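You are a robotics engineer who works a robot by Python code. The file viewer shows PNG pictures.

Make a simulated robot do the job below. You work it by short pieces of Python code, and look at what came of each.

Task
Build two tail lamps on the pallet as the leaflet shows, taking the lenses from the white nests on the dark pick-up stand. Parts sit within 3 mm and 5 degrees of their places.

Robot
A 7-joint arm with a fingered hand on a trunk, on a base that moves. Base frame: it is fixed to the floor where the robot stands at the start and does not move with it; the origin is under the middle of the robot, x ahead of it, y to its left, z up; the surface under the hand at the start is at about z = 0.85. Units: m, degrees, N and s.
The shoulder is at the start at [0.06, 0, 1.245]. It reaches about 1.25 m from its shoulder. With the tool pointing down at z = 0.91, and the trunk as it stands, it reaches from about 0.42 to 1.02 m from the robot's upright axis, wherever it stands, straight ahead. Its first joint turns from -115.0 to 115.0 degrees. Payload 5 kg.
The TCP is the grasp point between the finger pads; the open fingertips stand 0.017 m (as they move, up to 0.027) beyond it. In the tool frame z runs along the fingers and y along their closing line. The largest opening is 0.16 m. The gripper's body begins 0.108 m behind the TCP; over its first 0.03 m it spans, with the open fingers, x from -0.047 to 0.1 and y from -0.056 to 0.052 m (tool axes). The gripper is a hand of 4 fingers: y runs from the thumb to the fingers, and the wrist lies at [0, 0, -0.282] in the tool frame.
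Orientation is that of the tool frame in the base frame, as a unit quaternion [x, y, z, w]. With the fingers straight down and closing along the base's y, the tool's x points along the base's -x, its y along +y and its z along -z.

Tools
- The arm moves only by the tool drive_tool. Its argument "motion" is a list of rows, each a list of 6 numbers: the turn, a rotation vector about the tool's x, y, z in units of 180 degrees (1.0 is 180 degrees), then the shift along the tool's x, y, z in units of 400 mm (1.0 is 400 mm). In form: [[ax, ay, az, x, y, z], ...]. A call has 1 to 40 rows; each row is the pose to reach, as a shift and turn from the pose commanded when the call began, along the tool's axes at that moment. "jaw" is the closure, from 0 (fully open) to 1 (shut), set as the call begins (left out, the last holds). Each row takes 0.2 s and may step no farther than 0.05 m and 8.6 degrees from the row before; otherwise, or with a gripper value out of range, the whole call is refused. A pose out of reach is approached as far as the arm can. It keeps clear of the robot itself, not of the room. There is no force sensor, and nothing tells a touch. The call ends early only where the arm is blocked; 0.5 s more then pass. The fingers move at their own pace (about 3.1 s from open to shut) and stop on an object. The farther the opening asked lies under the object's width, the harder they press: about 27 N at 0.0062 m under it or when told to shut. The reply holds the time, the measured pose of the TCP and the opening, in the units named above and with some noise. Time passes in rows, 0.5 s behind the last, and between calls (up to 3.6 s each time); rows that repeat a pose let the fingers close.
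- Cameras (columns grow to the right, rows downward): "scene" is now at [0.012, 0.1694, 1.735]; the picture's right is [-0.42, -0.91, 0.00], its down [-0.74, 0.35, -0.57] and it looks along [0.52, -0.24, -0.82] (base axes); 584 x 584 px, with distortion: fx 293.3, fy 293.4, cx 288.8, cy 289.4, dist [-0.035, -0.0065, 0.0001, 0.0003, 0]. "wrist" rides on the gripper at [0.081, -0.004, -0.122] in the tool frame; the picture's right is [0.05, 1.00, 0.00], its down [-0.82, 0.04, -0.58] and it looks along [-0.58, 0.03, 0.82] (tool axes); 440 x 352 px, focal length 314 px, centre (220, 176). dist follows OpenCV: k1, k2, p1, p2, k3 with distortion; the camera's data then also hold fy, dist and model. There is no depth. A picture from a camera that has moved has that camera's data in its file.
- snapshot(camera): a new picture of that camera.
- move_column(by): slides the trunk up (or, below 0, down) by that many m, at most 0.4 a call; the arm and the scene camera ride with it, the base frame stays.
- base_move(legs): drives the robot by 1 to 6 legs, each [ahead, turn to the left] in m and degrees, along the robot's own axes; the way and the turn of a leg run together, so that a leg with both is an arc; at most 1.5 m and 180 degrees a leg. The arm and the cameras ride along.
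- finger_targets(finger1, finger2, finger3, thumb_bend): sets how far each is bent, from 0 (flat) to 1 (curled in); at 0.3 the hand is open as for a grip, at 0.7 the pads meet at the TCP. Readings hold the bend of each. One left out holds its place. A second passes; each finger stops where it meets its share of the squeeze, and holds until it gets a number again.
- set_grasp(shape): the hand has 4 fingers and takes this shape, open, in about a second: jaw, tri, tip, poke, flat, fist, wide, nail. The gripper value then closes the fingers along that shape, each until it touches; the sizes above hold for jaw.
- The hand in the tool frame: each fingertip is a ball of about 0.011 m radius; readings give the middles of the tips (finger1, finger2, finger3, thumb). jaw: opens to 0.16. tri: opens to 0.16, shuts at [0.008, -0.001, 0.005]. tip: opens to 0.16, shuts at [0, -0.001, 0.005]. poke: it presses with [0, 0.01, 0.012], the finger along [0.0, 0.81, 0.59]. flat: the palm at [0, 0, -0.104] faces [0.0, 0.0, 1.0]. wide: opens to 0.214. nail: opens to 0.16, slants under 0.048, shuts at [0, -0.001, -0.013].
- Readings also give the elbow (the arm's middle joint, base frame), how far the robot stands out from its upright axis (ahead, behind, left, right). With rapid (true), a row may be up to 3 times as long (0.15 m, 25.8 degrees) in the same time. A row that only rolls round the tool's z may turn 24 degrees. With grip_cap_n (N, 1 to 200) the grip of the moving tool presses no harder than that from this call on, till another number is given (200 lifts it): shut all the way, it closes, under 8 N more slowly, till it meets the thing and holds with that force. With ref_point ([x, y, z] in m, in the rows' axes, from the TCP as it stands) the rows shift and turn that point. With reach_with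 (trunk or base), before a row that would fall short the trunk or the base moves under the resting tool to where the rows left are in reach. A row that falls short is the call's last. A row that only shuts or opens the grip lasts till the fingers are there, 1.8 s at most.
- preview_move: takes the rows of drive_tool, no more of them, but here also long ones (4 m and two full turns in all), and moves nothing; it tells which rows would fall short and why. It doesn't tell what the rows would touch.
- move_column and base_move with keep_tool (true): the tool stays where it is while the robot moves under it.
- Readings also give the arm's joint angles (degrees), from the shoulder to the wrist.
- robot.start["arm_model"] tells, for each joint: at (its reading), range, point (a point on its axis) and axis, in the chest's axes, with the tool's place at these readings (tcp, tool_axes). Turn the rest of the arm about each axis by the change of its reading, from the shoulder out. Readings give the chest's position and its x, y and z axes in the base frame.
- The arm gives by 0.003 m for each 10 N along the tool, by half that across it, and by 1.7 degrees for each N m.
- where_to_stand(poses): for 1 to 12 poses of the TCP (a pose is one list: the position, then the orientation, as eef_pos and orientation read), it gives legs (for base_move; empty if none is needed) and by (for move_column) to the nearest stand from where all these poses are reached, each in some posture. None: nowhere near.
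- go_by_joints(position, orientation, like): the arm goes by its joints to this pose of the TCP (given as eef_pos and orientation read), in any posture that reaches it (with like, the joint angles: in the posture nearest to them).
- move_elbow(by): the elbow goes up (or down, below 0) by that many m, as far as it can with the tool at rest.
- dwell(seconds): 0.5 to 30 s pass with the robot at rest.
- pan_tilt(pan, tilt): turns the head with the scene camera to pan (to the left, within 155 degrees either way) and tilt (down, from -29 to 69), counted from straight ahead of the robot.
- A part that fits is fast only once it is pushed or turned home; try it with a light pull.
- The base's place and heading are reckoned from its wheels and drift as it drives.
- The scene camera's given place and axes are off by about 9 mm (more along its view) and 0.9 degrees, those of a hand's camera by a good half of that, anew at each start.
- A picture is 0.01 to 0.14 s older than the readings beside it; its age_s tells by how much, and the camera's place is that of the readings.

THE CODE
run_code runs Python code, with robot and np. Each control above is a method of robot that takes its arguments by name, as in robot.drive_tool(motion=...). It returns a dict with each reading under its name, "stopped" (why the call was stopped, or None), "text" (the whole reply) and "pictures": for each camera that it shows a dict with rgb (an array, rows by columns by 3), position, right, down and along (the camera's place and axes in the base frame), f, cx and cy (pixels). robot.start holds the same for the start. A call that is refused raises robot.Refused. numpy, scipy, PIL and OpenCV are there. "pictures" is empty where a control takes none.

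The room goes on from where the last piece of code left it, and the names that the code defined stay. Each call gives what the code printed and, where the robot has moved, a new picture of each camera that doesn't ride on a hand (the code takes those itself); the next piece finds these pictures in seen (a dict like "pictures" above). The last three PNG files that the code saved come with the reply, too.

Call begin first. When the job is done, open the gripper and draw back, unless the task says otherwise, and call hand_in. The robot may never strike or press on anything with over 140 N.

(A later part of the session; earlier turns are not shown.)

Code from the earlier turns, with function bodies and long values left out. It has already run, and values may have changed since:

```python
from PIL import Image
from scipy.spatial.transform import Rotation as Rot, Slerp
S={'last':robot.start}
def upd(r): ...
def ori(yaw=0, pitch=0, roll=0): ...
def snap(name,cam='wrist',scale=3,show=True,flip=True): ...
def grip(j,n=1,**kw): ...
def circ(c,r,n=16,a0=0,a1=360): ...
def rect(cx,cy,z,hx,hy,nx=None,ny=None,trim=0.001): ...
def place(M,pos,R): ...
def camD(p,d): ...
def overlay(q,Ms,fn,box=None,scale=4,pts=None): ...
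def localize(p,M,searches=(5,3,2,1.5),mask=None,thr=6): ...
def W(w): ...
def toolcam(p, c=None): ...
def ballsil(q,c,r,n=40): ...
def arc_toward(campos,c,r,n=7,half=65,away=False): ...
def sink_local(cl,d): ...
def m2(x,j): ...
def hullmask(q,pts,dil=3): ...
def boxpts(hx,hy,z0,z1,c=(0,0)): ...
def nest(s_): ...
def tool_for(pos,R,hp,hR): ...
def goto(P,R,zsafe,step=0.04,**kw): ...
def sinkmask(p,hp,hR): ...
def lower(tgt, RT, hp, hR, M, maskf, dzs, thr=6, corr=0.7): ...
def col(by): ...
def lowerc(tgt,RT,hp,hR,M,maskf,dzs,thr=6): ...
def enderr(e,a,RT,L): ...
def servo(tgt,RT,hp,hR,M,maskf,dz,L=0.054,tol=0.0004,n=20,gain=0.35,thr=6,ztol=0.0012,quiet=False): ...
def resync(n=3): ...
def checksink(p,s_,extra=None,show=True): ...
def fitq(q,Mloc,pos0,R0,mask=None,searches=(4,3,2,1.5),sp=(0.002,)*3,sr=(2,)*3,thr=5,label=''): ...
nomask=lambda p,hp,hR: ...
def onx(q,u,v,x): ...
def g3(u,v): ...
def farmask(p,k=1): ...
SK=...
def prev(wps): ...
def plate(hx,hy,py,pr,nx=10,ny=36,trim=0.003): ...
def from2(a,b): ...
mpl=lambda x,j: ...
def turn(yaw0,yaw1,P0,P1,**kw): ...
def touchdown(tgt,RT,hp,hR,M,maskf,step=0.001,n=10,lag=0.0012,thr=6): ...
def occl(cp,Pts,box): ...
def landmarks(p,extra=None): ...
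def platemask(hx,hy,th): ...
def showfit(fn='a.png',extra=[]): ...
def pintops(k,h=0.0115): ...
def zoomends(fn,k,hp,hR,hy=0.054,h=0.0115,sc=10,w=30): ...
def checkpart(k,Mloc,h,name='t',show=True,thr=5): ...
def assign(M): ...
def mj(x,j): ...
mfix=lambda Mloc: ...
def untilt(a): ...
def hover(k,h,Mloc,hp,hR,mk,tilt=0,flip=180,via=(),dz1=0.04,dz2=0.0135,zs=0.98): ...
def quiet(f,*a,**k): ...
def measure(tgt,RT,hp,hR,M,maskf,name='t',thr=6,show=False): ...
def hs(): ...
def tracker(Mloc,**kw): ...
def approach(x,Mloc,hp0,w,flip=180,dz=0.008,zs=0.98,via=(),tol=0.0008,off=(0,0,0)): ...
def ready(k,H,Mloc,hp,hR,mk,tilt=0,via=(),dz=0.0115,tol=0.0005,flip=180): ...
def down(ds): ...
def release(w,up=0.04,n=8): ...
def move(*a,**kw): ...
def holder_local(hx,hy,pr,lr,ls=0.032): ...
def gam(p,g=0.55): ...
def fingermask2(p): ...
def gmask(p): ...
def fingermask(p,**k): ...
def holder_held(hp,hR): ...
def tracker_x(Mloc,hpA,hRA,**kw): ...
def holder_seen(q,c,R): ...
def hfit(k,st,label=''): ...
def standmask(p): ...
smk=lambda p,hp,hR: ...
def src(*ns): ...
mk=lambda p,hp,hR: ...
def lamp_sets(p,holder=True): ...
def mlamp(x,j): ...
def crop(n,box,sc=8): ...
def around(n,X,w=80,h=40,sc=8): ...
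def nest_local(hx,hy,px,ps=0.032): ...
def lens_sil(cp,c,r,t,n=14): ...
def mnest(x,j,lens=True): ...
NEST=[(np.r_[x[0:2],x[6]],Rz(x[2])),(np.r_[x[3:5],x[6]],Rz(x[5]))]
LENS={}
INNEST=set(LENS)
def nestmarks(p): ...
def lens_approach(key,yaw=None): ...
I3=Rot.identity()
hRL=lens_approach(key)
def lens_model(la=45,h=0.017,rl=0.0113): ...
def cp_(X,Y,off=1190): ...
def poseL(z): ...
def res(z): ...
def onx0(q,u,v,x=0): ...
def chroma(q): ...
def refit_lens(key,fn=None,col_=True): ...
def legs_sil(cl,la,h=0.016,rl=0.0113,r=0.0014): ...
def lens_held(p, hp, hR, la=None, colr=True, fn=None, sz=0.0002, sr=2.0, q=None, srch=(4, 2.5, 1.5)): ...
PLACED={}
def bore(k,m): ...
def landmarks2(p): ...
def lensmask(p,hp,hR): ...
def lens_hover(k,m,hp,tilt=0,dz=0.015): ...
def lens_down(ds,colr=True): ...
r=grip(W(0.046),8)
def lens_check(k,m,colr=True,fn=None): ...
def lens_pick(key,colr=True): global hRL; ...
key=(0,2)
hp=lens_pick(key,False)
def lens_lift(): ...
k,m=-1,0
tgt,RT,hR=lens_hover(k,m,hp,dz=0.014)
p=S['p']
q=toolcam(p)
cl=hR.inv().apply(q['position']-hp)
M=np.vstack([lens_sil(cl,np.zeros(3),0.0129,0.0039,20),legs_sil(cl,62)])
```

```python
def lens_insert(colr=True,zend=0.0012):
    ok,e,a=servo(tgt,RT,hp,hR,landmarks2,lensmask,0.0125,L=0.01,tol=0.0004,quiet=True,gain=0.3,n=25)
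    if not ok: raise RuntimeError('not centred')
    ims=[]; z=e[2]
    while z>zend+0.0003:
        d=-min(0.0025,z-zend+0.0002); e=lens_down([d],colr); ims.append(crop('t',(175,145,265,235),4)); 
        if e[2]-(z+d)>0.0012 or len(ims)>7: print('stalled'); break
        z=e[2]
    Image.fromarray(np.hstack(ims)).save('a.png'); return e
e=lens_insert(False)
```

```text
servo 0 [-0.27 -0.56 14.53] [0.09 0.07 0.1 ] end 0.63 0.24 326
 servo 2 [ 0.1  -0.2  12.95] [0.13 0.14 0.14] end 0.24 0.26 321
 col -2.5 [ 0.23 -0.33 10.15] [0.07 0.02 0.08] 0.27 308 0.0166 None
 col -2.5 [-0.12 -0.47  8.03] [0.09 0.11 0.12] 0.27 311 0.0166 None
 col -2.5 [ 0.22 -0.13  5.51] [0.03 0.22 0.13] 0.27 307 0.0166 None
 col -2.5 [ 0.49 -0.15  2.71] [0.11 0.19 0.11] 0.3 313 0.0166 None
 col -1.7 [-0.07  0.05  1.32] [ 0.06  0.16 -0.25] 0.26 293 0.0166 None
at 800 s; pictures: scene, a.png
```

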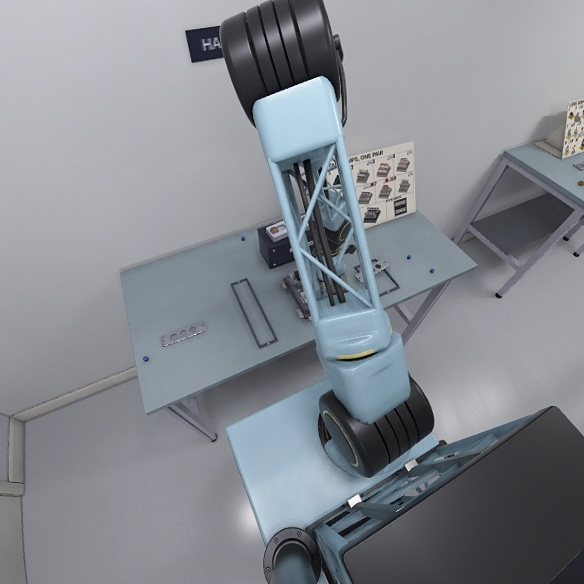

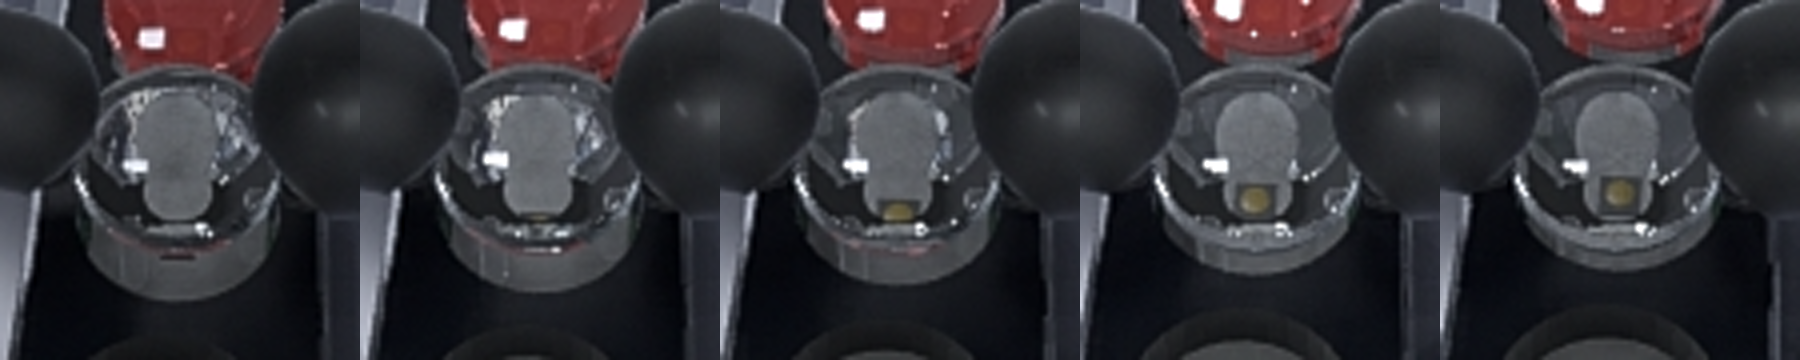

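```python
def lens_release(name,colr=True):
    r=grip(W(0.036),6); print(r['width'],r['shape'])
    col(-S['col']); S['col']=0
    move(S['cmd'][0]+[0,0,0.02],step=0.01,hold=1)
    PLACED[k,m]=name; lens_check(k,m,colr,'b.png')
lens_down([-0.0007],False)
lens_release('clear',False)
key=(1,0); hp=lens_pick(key); print(hp)
```

```text
col -0.7 [-0.22  0.22  1.07] [ 0.03  0.21 -0.37] 0.26 292 0.0166 None
0.0351 nail
t=804.3 pos=[0.498, -0.1879, 0.9587] yaw/pitch/roll=[89.5, -0.2, -0.0] w=0.0353 stopped=None j=[-6.6, 34.0, -34.6, 131.1, -135.6, -26.8, -63.8] err mm [-0.4 -0.1 -1.1]
lens -1,0 dpos [-0.25  0.69 -0.35] drot [-0.  0.  0.] rms 0.218 40 / 40
t=807.4 pos=[0.7542, -0.2594, 1.0217] yaw/pitch/roll=[89.5, 0.2, -0.2] w=0.0271 stopped=None j=[-5.8, 50.0, -40.8, 89.5, -142.1, -55.0, -46.8] err mm [-0.1 -5.3  2.4]
 servo 0 [-1.11 -5.15 22.  ] [ 0.33  0.   -0.19] end 5.28 0.17 248
 servo 2 [-0.49  0.42 11.29] [ 0.34 -0.   -0.16] end 0.67 0.15 239
 dpos [ 0. -0. -0.] drot [-0. -0. -0.] rms 0.159 38 / 40
 servo 0 [-0.5   0.42 11.28] [ 0.34 -0.   -0.16] end 0.67 0.15 238
 servo 2 [-0.35 -0.32  4.58] [ 0.3  -0.1  -0.14] end 0.49 0.15 241
 servo 0 [-0.35 -0.32  4.57] [ 0.3  -0.1  -0.14] end 0.49 0.16 240
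 servo 10 [ 0.08 -0.28 -0.15] [ 0.24 -0.01 -0.23] end 0.31 0.17 242
0.0165 [-0.0003  0.0177 -0.0114  0.0004 -0.0232 -0.0141]
[ 0.02 -0.33  0.28]
0.0161
0.0161
[-0.00033085 -0.0016     -0.00372488]
at 818 s; pictures: scene, b.png, a.png
```

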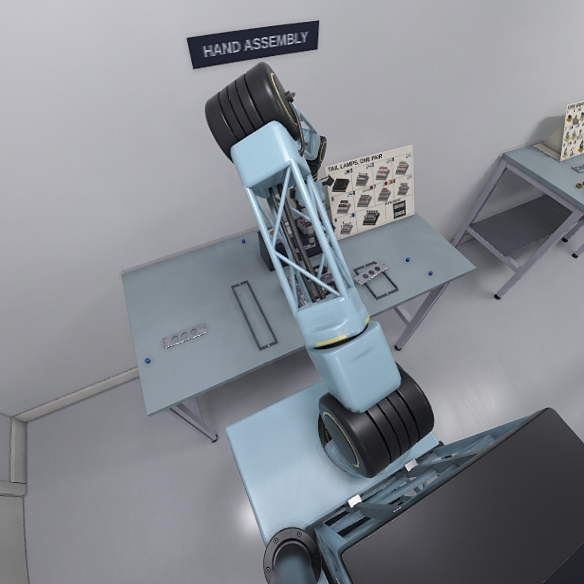

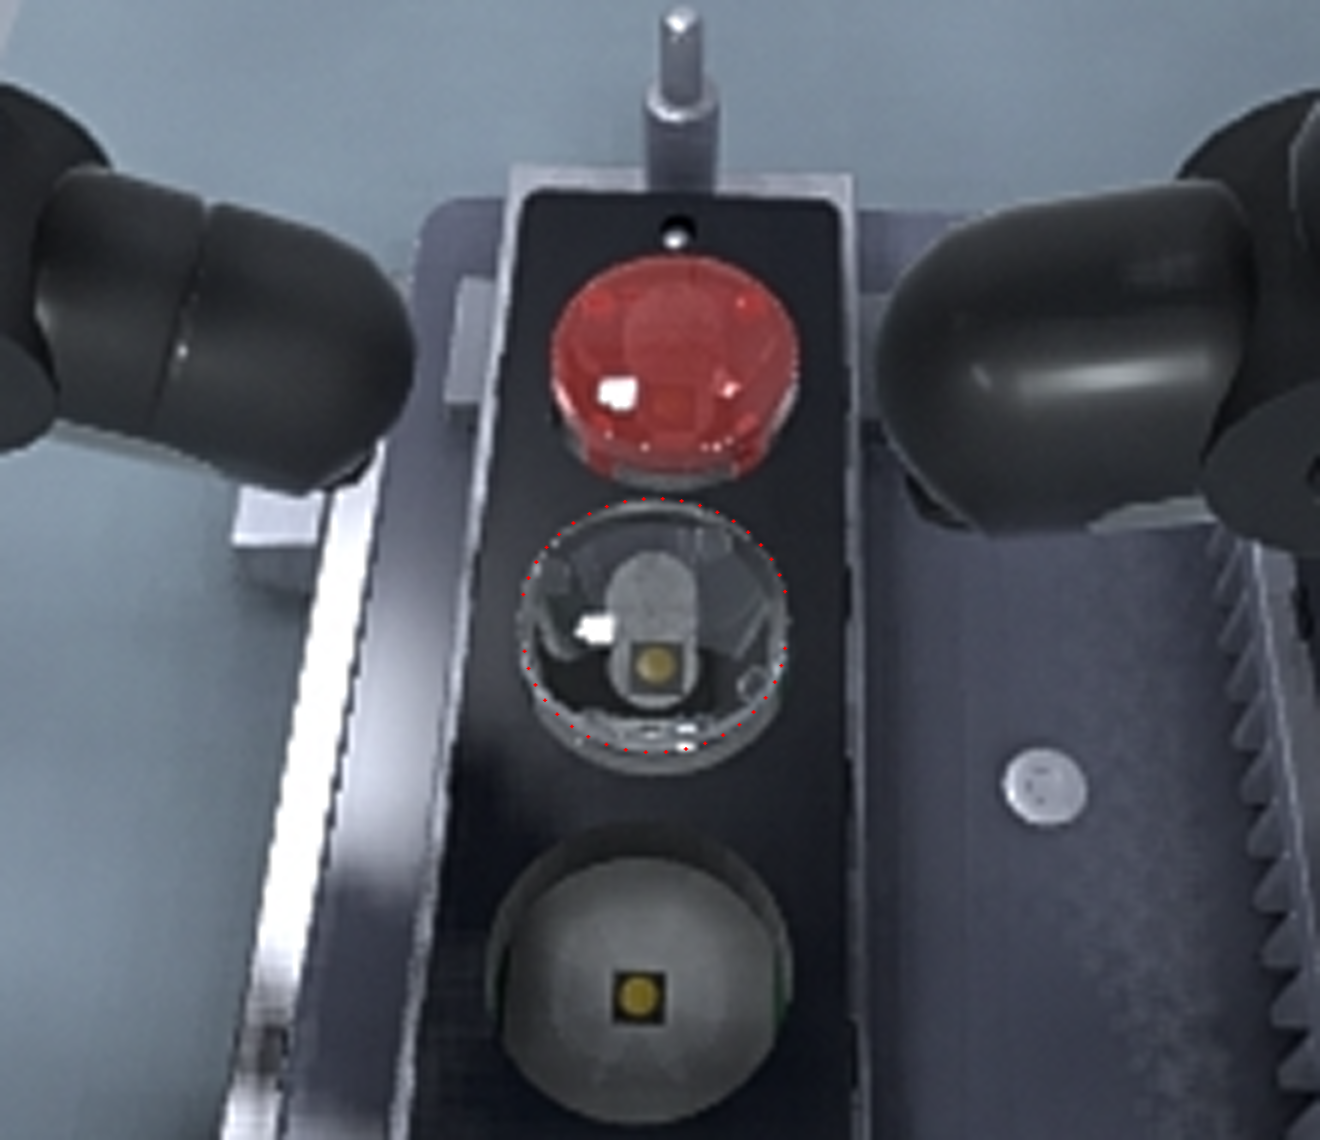

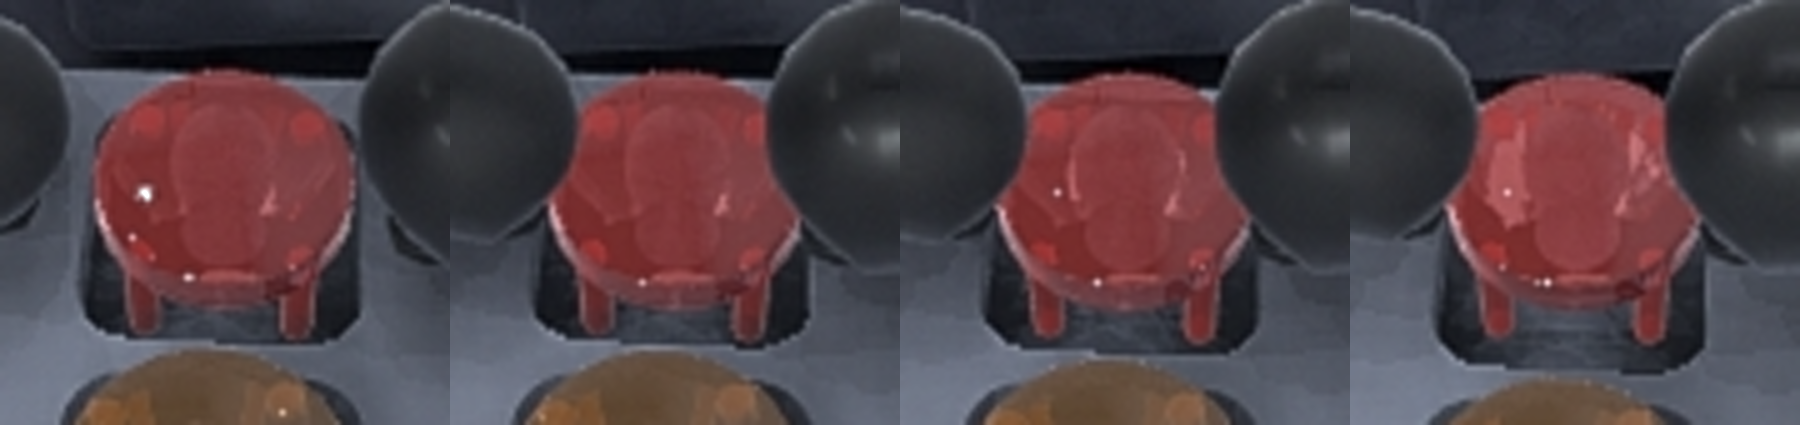

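```python
lens_lift()
p=snap('t',show=False); c,R,la=lens_held(p,hp,hRL)
ft=c-0.016*R.apply([0,0,1.]); hp=np.r_[(0.3*c+0.7*ft)[:2],hp[2]]; print(hp)
k,m=-1,-1
tgt,RT,hR=lens_hover(k,m,hp,dz=0.014)
c,R,la=lens_held(S['p'],hp,hR,fn='a.png')
```

```text
lens in hand [-0.45 -1.6  -3.51] lean [0.  1.2] foot [-0.45 -1.93 12.49] la 45
[-0.00045147 -0.00182915 -0.00372488]
t=824.4 pos=[0.4956, -0.2238, 0.959] yaw/pitch/roll=[90.1, -0.2, 0.0] w=0.0169 stopped=None j=[-2.7, 35.1, -34.8, 129.2, -135.8, -27.8, -67.6] err mm [-1.2 -1.6 -2.8]
 servo 0 [-0.56 -1.86 32.86] [-0.08  0.16  0.08] end 1.94 0.24 387
 servo 3 [-0.76 -0.48 28.27] [-0.02  0.16  0.09] end 0.91 0.23 390
 servo 0 [-0.75 -0.47 28.3 ] [-0.04  0.17  0.09] end 0.9 0.23 385
 servo 4 [-0.18 -0.1  14.58] [-0.07  0.17  0.11] end 0.22 0.24 382
lens in hand [-0.27 -1.98 -3.59] lean [ 0.4 -0.9] foot [-0.38 -1.74 12.41] la 45
at 828 s; pictures: scene, a.png
```

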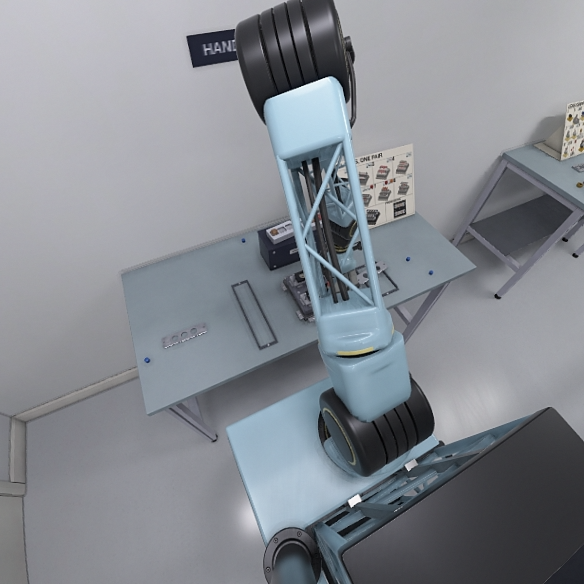

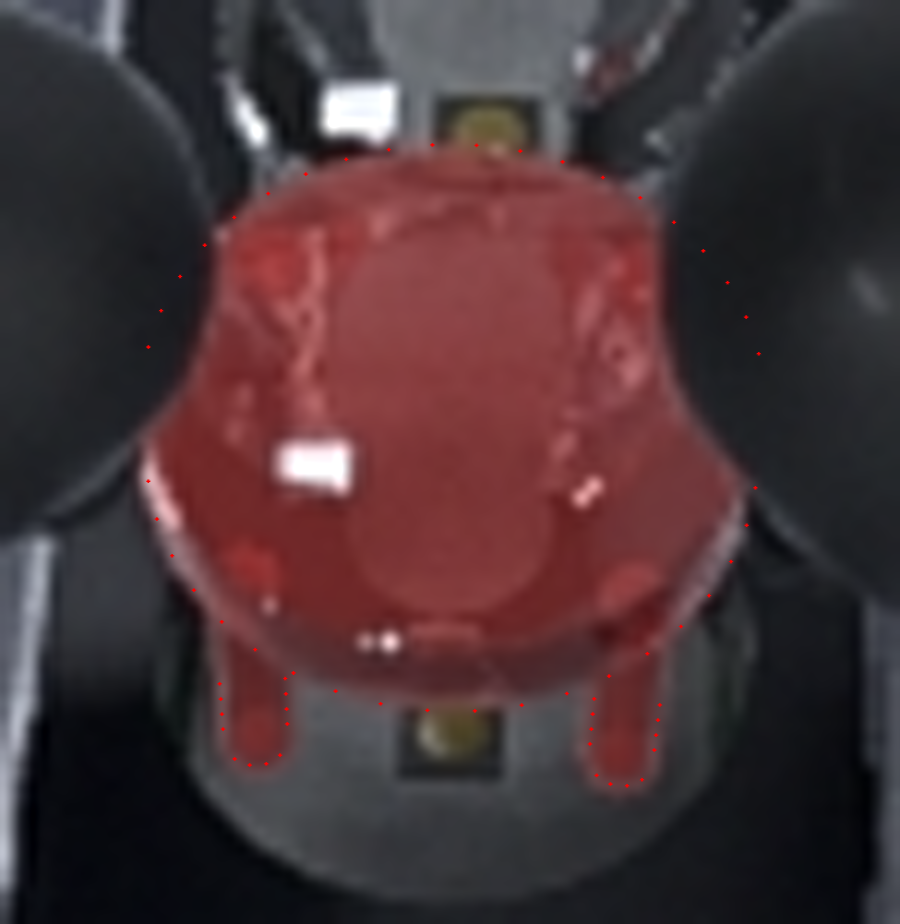

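```python
e=lens_insert(True,0.0009)
if e[2]<0.0018 and np.hypot(*e[:2])<0.001: lens_release('red')
```

```text
servo 0 [-0.16 -0.08 14.56] [-0.07  0.18  0.11] end 0.2 0.25 382
 servo 3 [-0.18 -0.02 11.54] [-0.07  0.18 -0.01] end 0.18 0.25 369
 col -2.5 [0.07 0.1  9.2 ] [-0.07  0.18  0.12] 0.26 368 0.0163 None
lens in hand [-0.3  -1.77 -3.56] lean [0.1 0.3] foot [-0.32 -1.84 12.44] la 45
 col -2.5 [0.13 0.14 7.12] [-0.1   0.23  0.11] 0.26 354 0.0163 None
lens in hand [-0.24 -1.84 -3.56] lean [ 0.2 -0.7] foot [-0.3  -1.64 12.43] la 45
 col -2.5 [ 0.43 -0.06  4.75] [-0.09  0.21  0.12] 0.26 359 0.0163 None
lens in hand [-0.23 -1.96 -3.63] lean [0.3 0.9] foot [-0.31 -2.2  12.37] la 45
 col -2.5 [0.34 0.13 2.59] [-0.09  0.16  0.13] 0.25 349 0.0163 None
lens in hand [-0.3  -1.98 -3.63] lean [0.2 0.7] foot [-0.35 -2.18 12.37] la 45
 col -1.9 [0.47 0.01 1.04] [-0.04  0.1   0.08] 0.25 353 0.0165 None
lens in hand [-0.55 -1.72 -3.66] lean [1.8 1.3] foot [-1.05 -2.07 12.33] la 45
0.0359 nail
t=837.6 pos=[0.497, -0.2224, 0.9592] yaw/pitch/roll=[90.2, -0.2, 0.0] w=0.0359 stopped=None j=[-3.3, 35.0, -35.1, 129.3, -135.9, -28.0, -67.2] err mm [-1.   0.3  0.9]
lens -1,-1 dpos [0.44 0.27 0.7 ] drot [0. 0. 0.] rms 0.154 37 / 40
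at 838 s; pictures: scene, a.png, b.png
```

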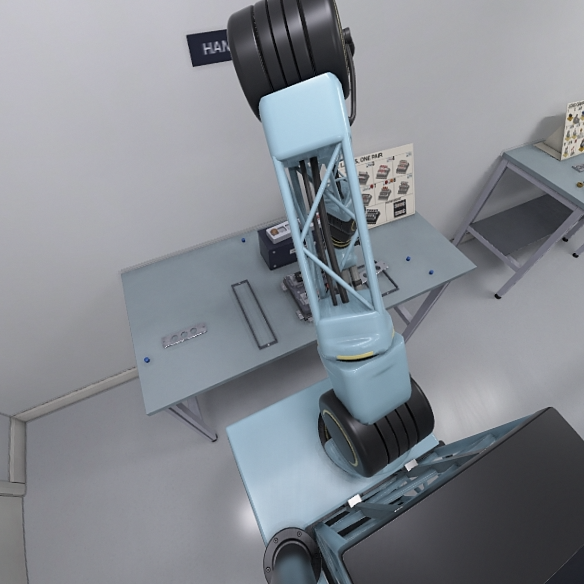

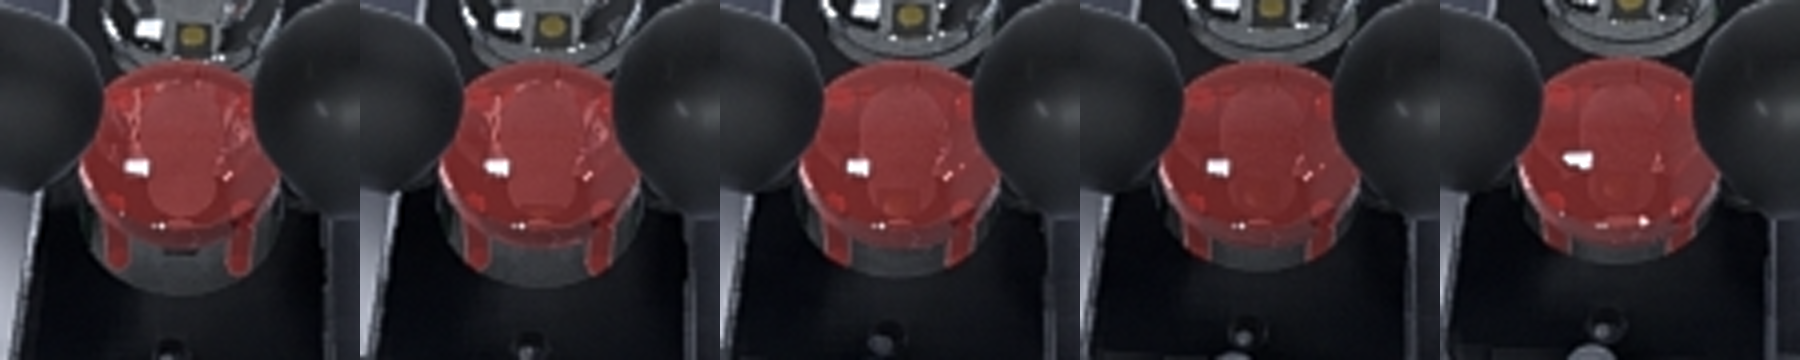

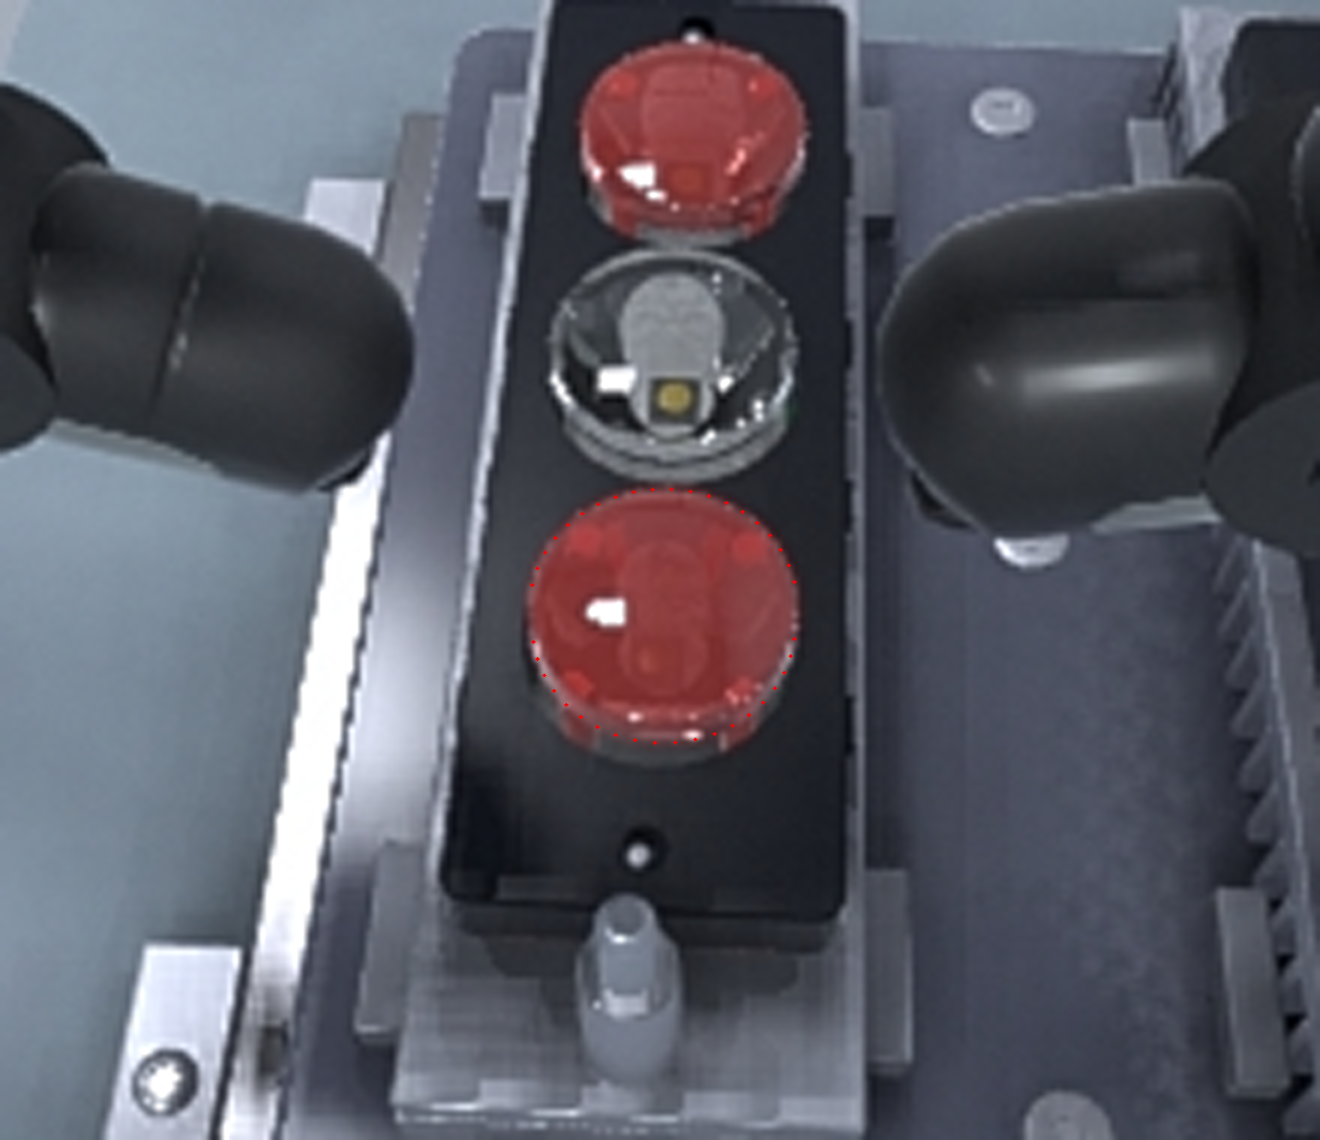

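```python
key=(0,0); hp=lens_pick(key); print(hp)
```

```text
t=841.1 pos=[0.7542, -0.1257, 1.0197] yaw/pitch/roll=[95.0, 0.1, 0.1] w=0.0263 stopped=None j=[-17.3, 46.6, -40.2, 96.0, -143.2, -51.5, -43.0] err mm [0.  1.1 0.4]
 servo 0 [-2.26  0.37 21.07] [ 0.07  0.18 -0.39] end 2.36 0.12 85
 servo 1 [-0.11 -0.07 12.03] [-0.07  0.13 -0.37] end 0.19 0.12 83
 dpos [-0.18  0.11 -0.  ] drot [-0. -0. -0.] rms 0.178 35 / 40
 servo 0 [-0.03 -0.03 11.97] [-0.11  0.07 -0.3 ] end 0.09 0.14 82
 servo 4 [-0.33 -0.6   4.36] [-0.14  0.02  0.16] end 0.7 0.15 76
 servo 0 [-0.33 -0.61  4.37] [-0.14  0.02  0.16] end 0.71 0.14 76
 servo 4 [-0.13  0.16 -0.42] [-0.07  0.05  0.19] end 0.23 0.14 75
0.0183 [ 0.0004  0.019  -0.012  -0.0005 -0.0231 -0.0142]
[ 0.09 -0.08 -0.33]
0.0179
0.0179
[-9.10715318e-05 -1.60000000e-03 -4.32979722e-03]
at 849 s; pictures: scene, a.png
```

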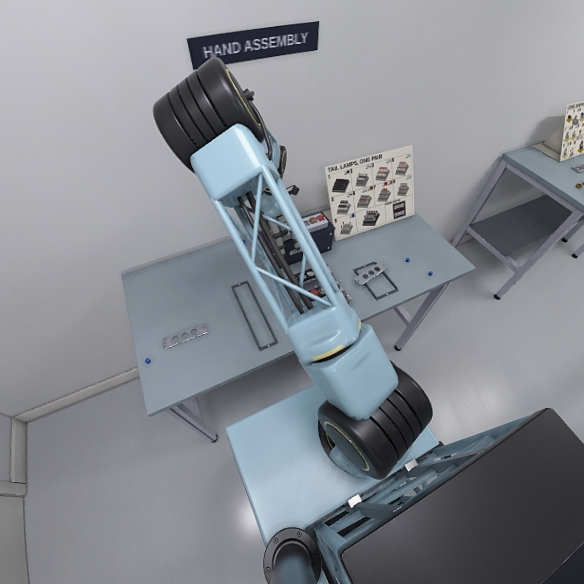

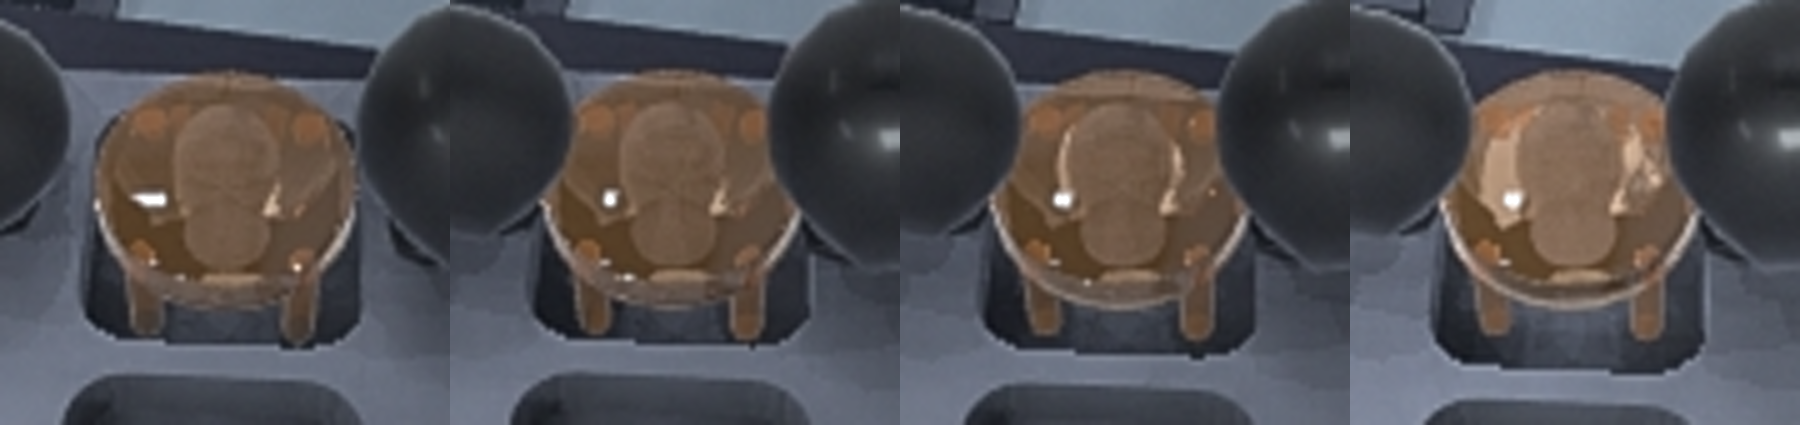

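```python
def spare_back():
    for i in range(3):
        r=upd(robot.finger_targets(finger1=0.0,finger3=0.0)); print(r['bend'],r['fingertips'])
        if min(r['fingertips'][0][1],r['fingertips'][2][1])>0.116: break
spare_back()
r=move(S['cmd'][0]+[0,0,0.001],verbose=False,hold=5); print(r['shape'],r['bend'],r['fingertips'])
p=snap('t',show=False); c,R,la=lens_held(p,hp,hRL,fn='a.png')
```

```text
[0.11, 0.71, 0.11, 0.55] [[0.0297, 0.1144, -0.0054], [0.0004, 0.019, -0.012], [-0.0303, 0.1138, -0.0064], [-0.0005, -0.0231, -0.0142]]
[0.09, 0.71, 0.06, 0.55] [[0.0294, 0.1152, -0.0062], [0.0004, 0.019, -0.012], [-0.0295, 0.1193, -0.0117], [-0.0005, -0.0231, -0.0142]]
[0.13, 0.71, 0.02, 0.55] [[0.0294, 0.1104, -0.0033], [0.0004, 0.019, -0.012], [-0.0304, 0.125, -0.0145], [-0.0005, -0.0231, -0.0142]]
fingers [0.13, 0.71, 0.02, 0.55] [[0.0294, 0.1104, -0.0033], [0.0004, 0.019, -0.012], [-0.0304, 0.125, -0.0145], [-0.0005, -0.0231, -0.0142]]
lens in hand [-0.04 -1.07 -4.39] lean [1.3 1.7] foot [-0.39 -1.55 11.6 ] la 54
at 853 s; pictures: scene, a.png
```

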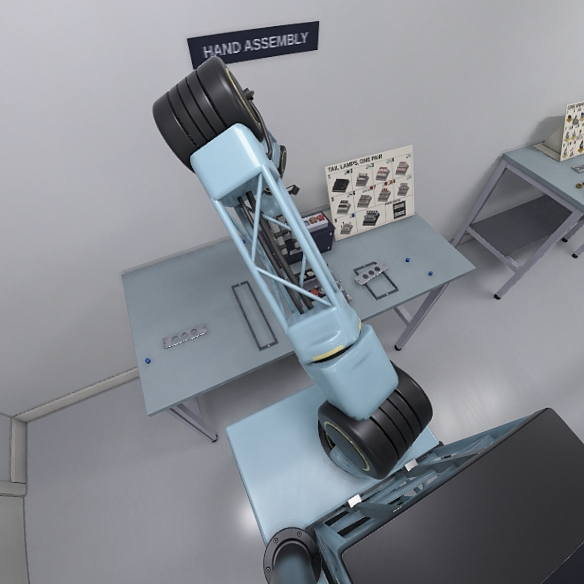

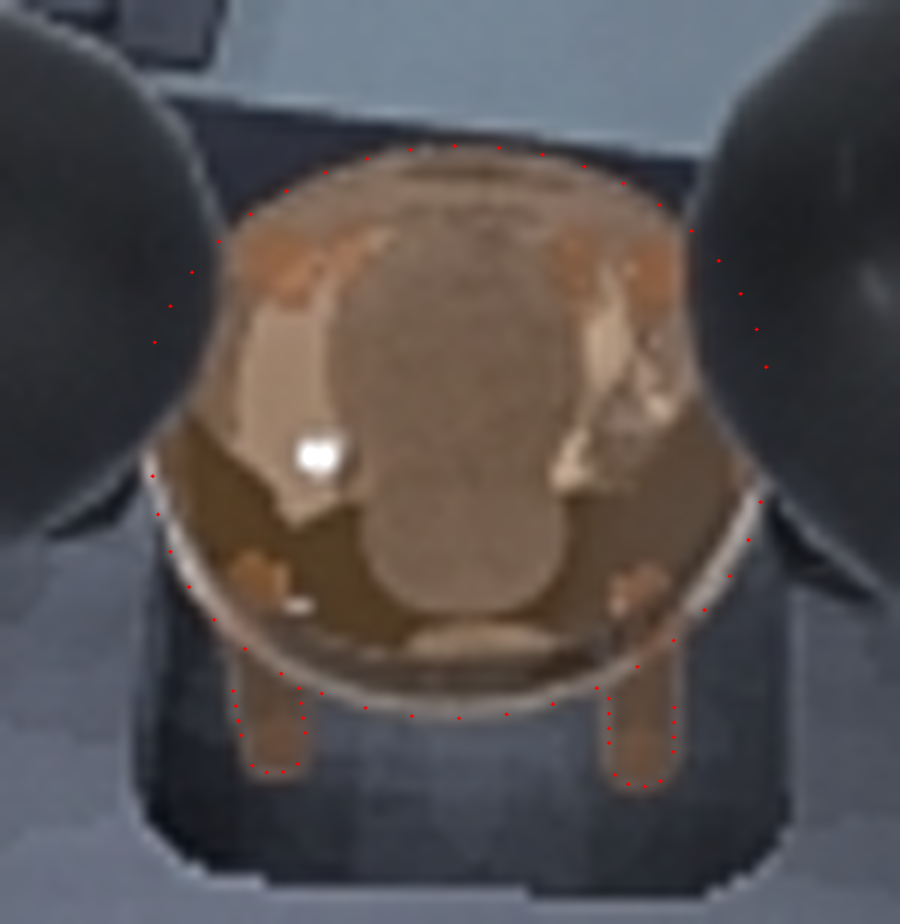

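```python
def obstacles():
    o=[]
    for k_,(c,R) in SK.items():
        for s_ in(-1,1):
            for z in np.arange(0.012,0.0326,0.002): o.append(R.apply(circ((0,s_*.068,z),0.0045 if z<0.021 else 0.0025,8)[:,:3])+c)
        if k_ in S['bez']: o.append(place(rect(0,0,S['bez'][k_],.022,.075,20,60),c,R)[:,:3])
        o.append(place(rect(0,0,.0131,.019,.06,20,60),c,R)[:,:3])
    for (k_,m_) in PLACED: o+=[circ(bore(k_,m_)+[0,0,.0065],r_,24)[:,:3] for r_ in(.013,.007)]
    return np.vstack(o)
def spare_clear(P,R):
    O=obstacles(); ft=np.array(S['last']['fingertips']); out=[]
    for i in(0,2):
        d=np.array([0,-0.58,-0.81]); t=np.linspace(0,0.07,15); C=R.apply(ft[i]+t[:,None]*d)+P; rad=0.0115+np.minimum(t/0.03,1)*0.003
        out.append((np.linalg.norm(C[:,None]-O[None],axis=2).min(1)-rad).min())
    return np.round(np.array(out)*1e3,1)
def lens_hover(k,m,hp,tilt=0,dz=0.015,yaw=90):
    Rg=Rot.from_euler('y',tilt,degrees=True)*ori(yaw); hR=ori(90).inv(); RT=Rg*hR; tgt=bore(k,m)+[0.0135*np.sin(np.radians(tilt)),0,0.006]
    Pt,_=tool_for(tgt+[0,0,0.035],RT,hp,hR); p0,R0=S['cmd']; z=max(p0[2],1.03)
    print('clear',spare_clear(Pt-[0,0,0.032],Rg))
    wps=[(np.r_[p0[:2],z+.001],R0),(np.r_[min(Pt[0]+0.03,0.6),Pt[1],z],Rg),(Pt,Rg)]
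    t=prev(wps+[(Pt-[0,0,0.035],Rg)])
    if 'every row' not in t: print(t); raise RuntimeError('reach')
    move(wps=wps,step=0.02,hold=1); S['track']=None
    ok,e,a=servo(tgt,RT,hp,hR,landmarks2,lensmask,0.028,L=0.01,tol=0.0012,quiet=True)
    if np.degrees(np.hypot(*a[:2]))>0.5: untilt(a)
    ok,e,a=servo(tgt,RT,hp,hR,landmarks2,lensmask,dz,L=0.01,tol=0.0008,quiet=True)
    return tgt,RT,hR
lens_lift()
p=snap('t',show=False); c,R,la=lens_held(p,hp,hRL)
ft=c-0.016*R.apply([0,0,1.]); hp=np.r_[(0.3*c+0.7*ft)[:2],hp[2]]; print(hp)
k,m=1,1
tgt,RT,hR=lens_hover(k,m,hp,tilt=5,dz=0.015,yaw=98)
c,R,la=lens_held(S['p'],hp,hR,fn='b.png'); print(S['last']['fingertips']); showfit()
```

```text
lens in hand [-0.12 -1.2  -4.22] lean [0.7 1.1] foot [-0.32 -1.5  11.78] la 51
[-0.00026134 -0.0014082  -0.0043298 ]
clear [ 3.2 25.6]
t=859.4 pos=[0.5855, -0.1599, 0.959] yaw/pitch/roll=[98.2, 0.7, 5.2] w=0.1212 stopped=None j=[-15.7, 42.5, -39.9, 117.3, -140.5, -40.0, -58.6] err mm [ 1.  -1.4 -2.3]
 servo 0 [-0.25 -0.95 32.24] [0.12 0.01 0.13] end 0.99 0.29 221
 servo 1 [-0.44  0.12 28.84] [0.13 0.04 0.08] end 0.47 0.28 217
 servo 0 [-0.44  0.13 28.84] [0.12 0.04 0.08] end 0.47 0.29 216
 servo 3 [-0.61  0.46 14.85] [0.11 0.07 0.11] end 0.78 0.33 198
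lens in hand [-0.18 -1.1  -4.21] lean [0.3 1. ] foot [-0.25 -1.38 11.79] la 48
[[0.0294, 0.1104, -0.0033], [0.0004, 0.019, -0.012], [-0.0304, 0.125, -0.0145], [-0.0005, -0.0231, -0.0142]]
at 862 s; pictures: scene, b.png, a.png
```

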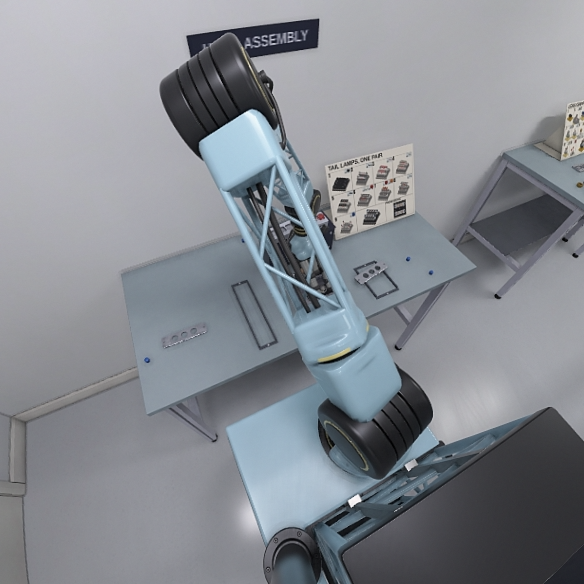

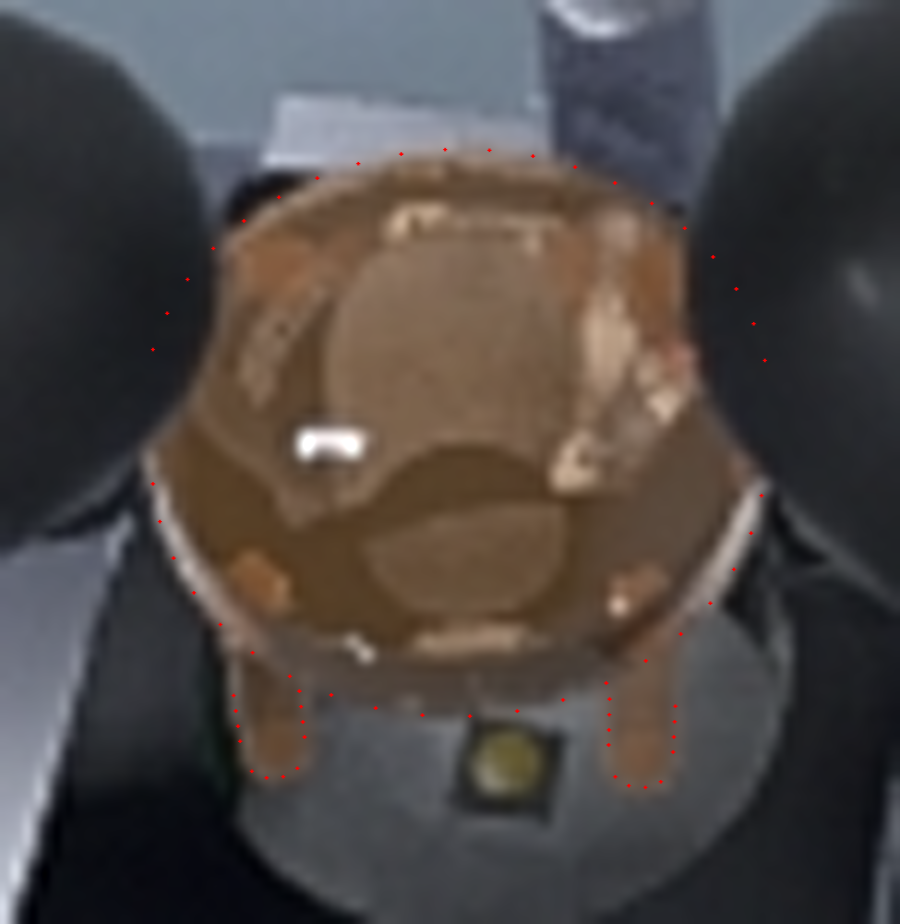

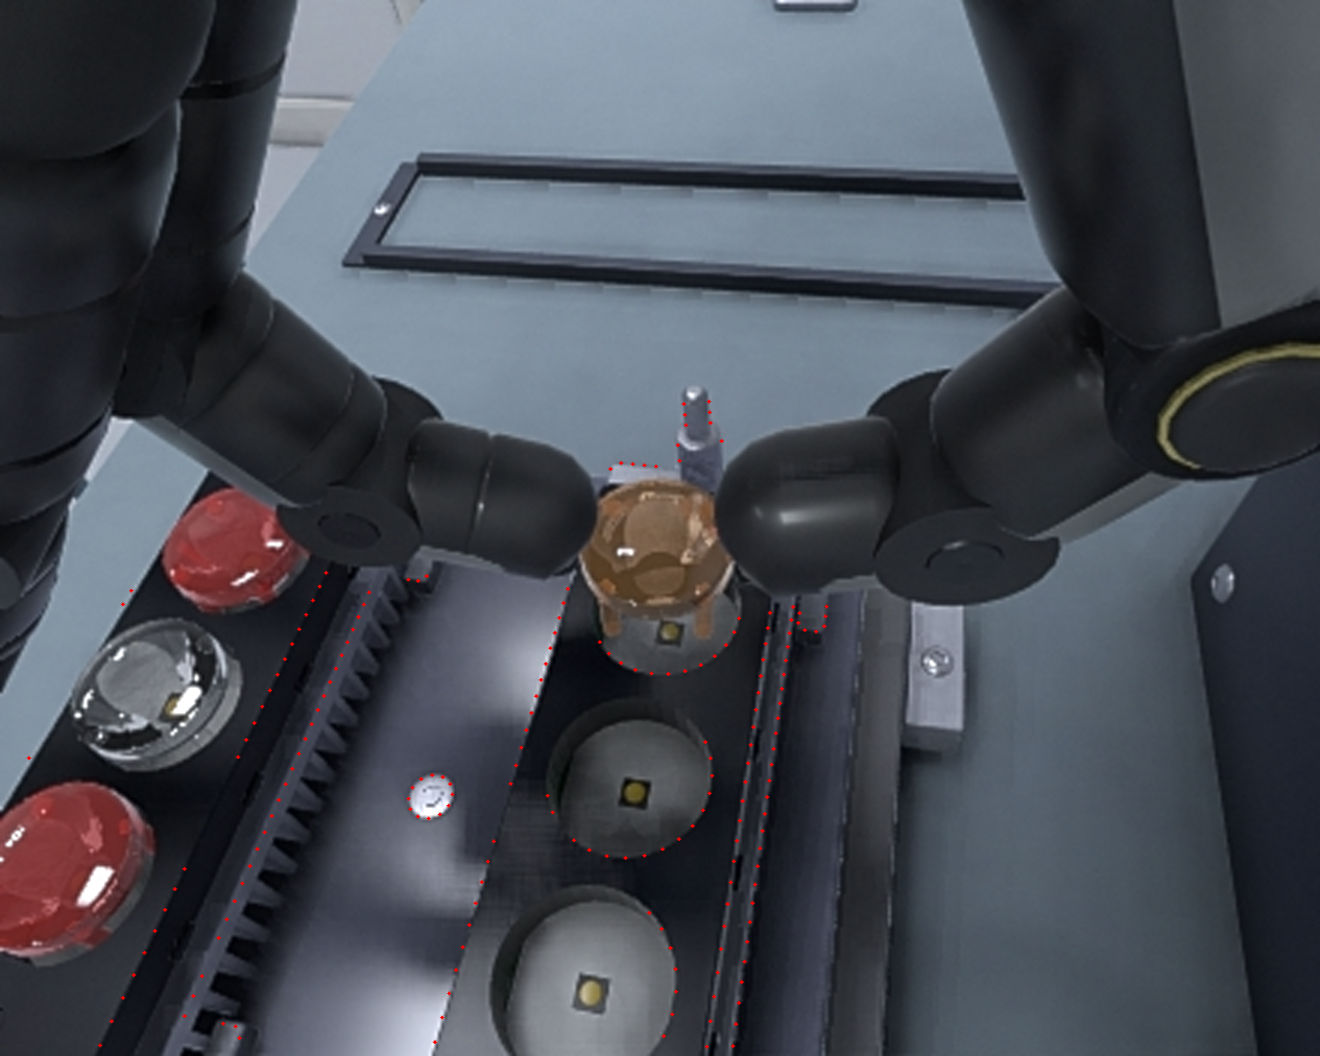

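```python
e=lens_insert(True,0.003)
if e[2]<0.004 and np.hypot(*e[:2])<0.001: lens_release('amber')
```

```text
servo 0 [-0.62  0.45 14.84] [0.11 0.06 0.1 ] end 0.78 0.33 201
 servo 8 [ 0.04  0.04 12.24] [-0.05 -0.12 -0.21] end 0.08 0.35 191
 col -2.5 [ 0.17 -0.01  9.86] [ 0.05 -0.09 -0.28] 0.34 186 0.1212 None
lens in hand [-0.01 -1.07 -4.38] lean [1.3 1.9] foot [-0.36 -1.59 11.6 ] la 48
 col -2.5 [0.34 0.14 8.51] [ 0.03 -0.28 -0.26] 0.34 179 0.1212 None
lens in hand [-0.   -1.1  -4.32] lean [1.5 1.9] foot [-0.41 -1.62 11.67] la 48
 col -2.5 [-0.01 -0.86  6.16] [ 0.16 -0.28 -0.24] 0.29 168 0.1212 None
lens in hand [-0.05 -0.92 -4.23] lean [2.9 2. ] foot [-0.88 -1.47 11.74] la 48
 col -2.5 [ 0.03 -0.55  3.84] [ 0.17 -0.25 -0.27] 0.28 168 0.1212 None
lens in hand [-0.12 -1.01 -4.23] lean [2.  2.9] foot [-0.67 -1.83 11.74] la 48
 col -1.0 [ 0.12 -0.59  2.75] [ 0.08 -0.39 -0.21] 0.26 166 0.1211 None
lens in hand [-0.12 -1.06 -4.27] lean [1.8 2.5] foot [-0.61 -1.76 11.71] la 48
0.035 nail
t=872.4 pos=[0.5876, -0.1601, 0.961] yaw/pitch/roll=[97.8, 0.6, 4.9] w=0.035 stopped=None j=[-16.0, 42.4, -40.2, 117.5, -140.2, -39.9, -58.5] err mm [1.7 0.  2.6]
lens 1,1 dpos [ 0.09  0.97 -1.64] drot [-0.  0.  0.] rms 0.156 37 / 40
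at 872 s; pictures: scene, a.png, b.png
```

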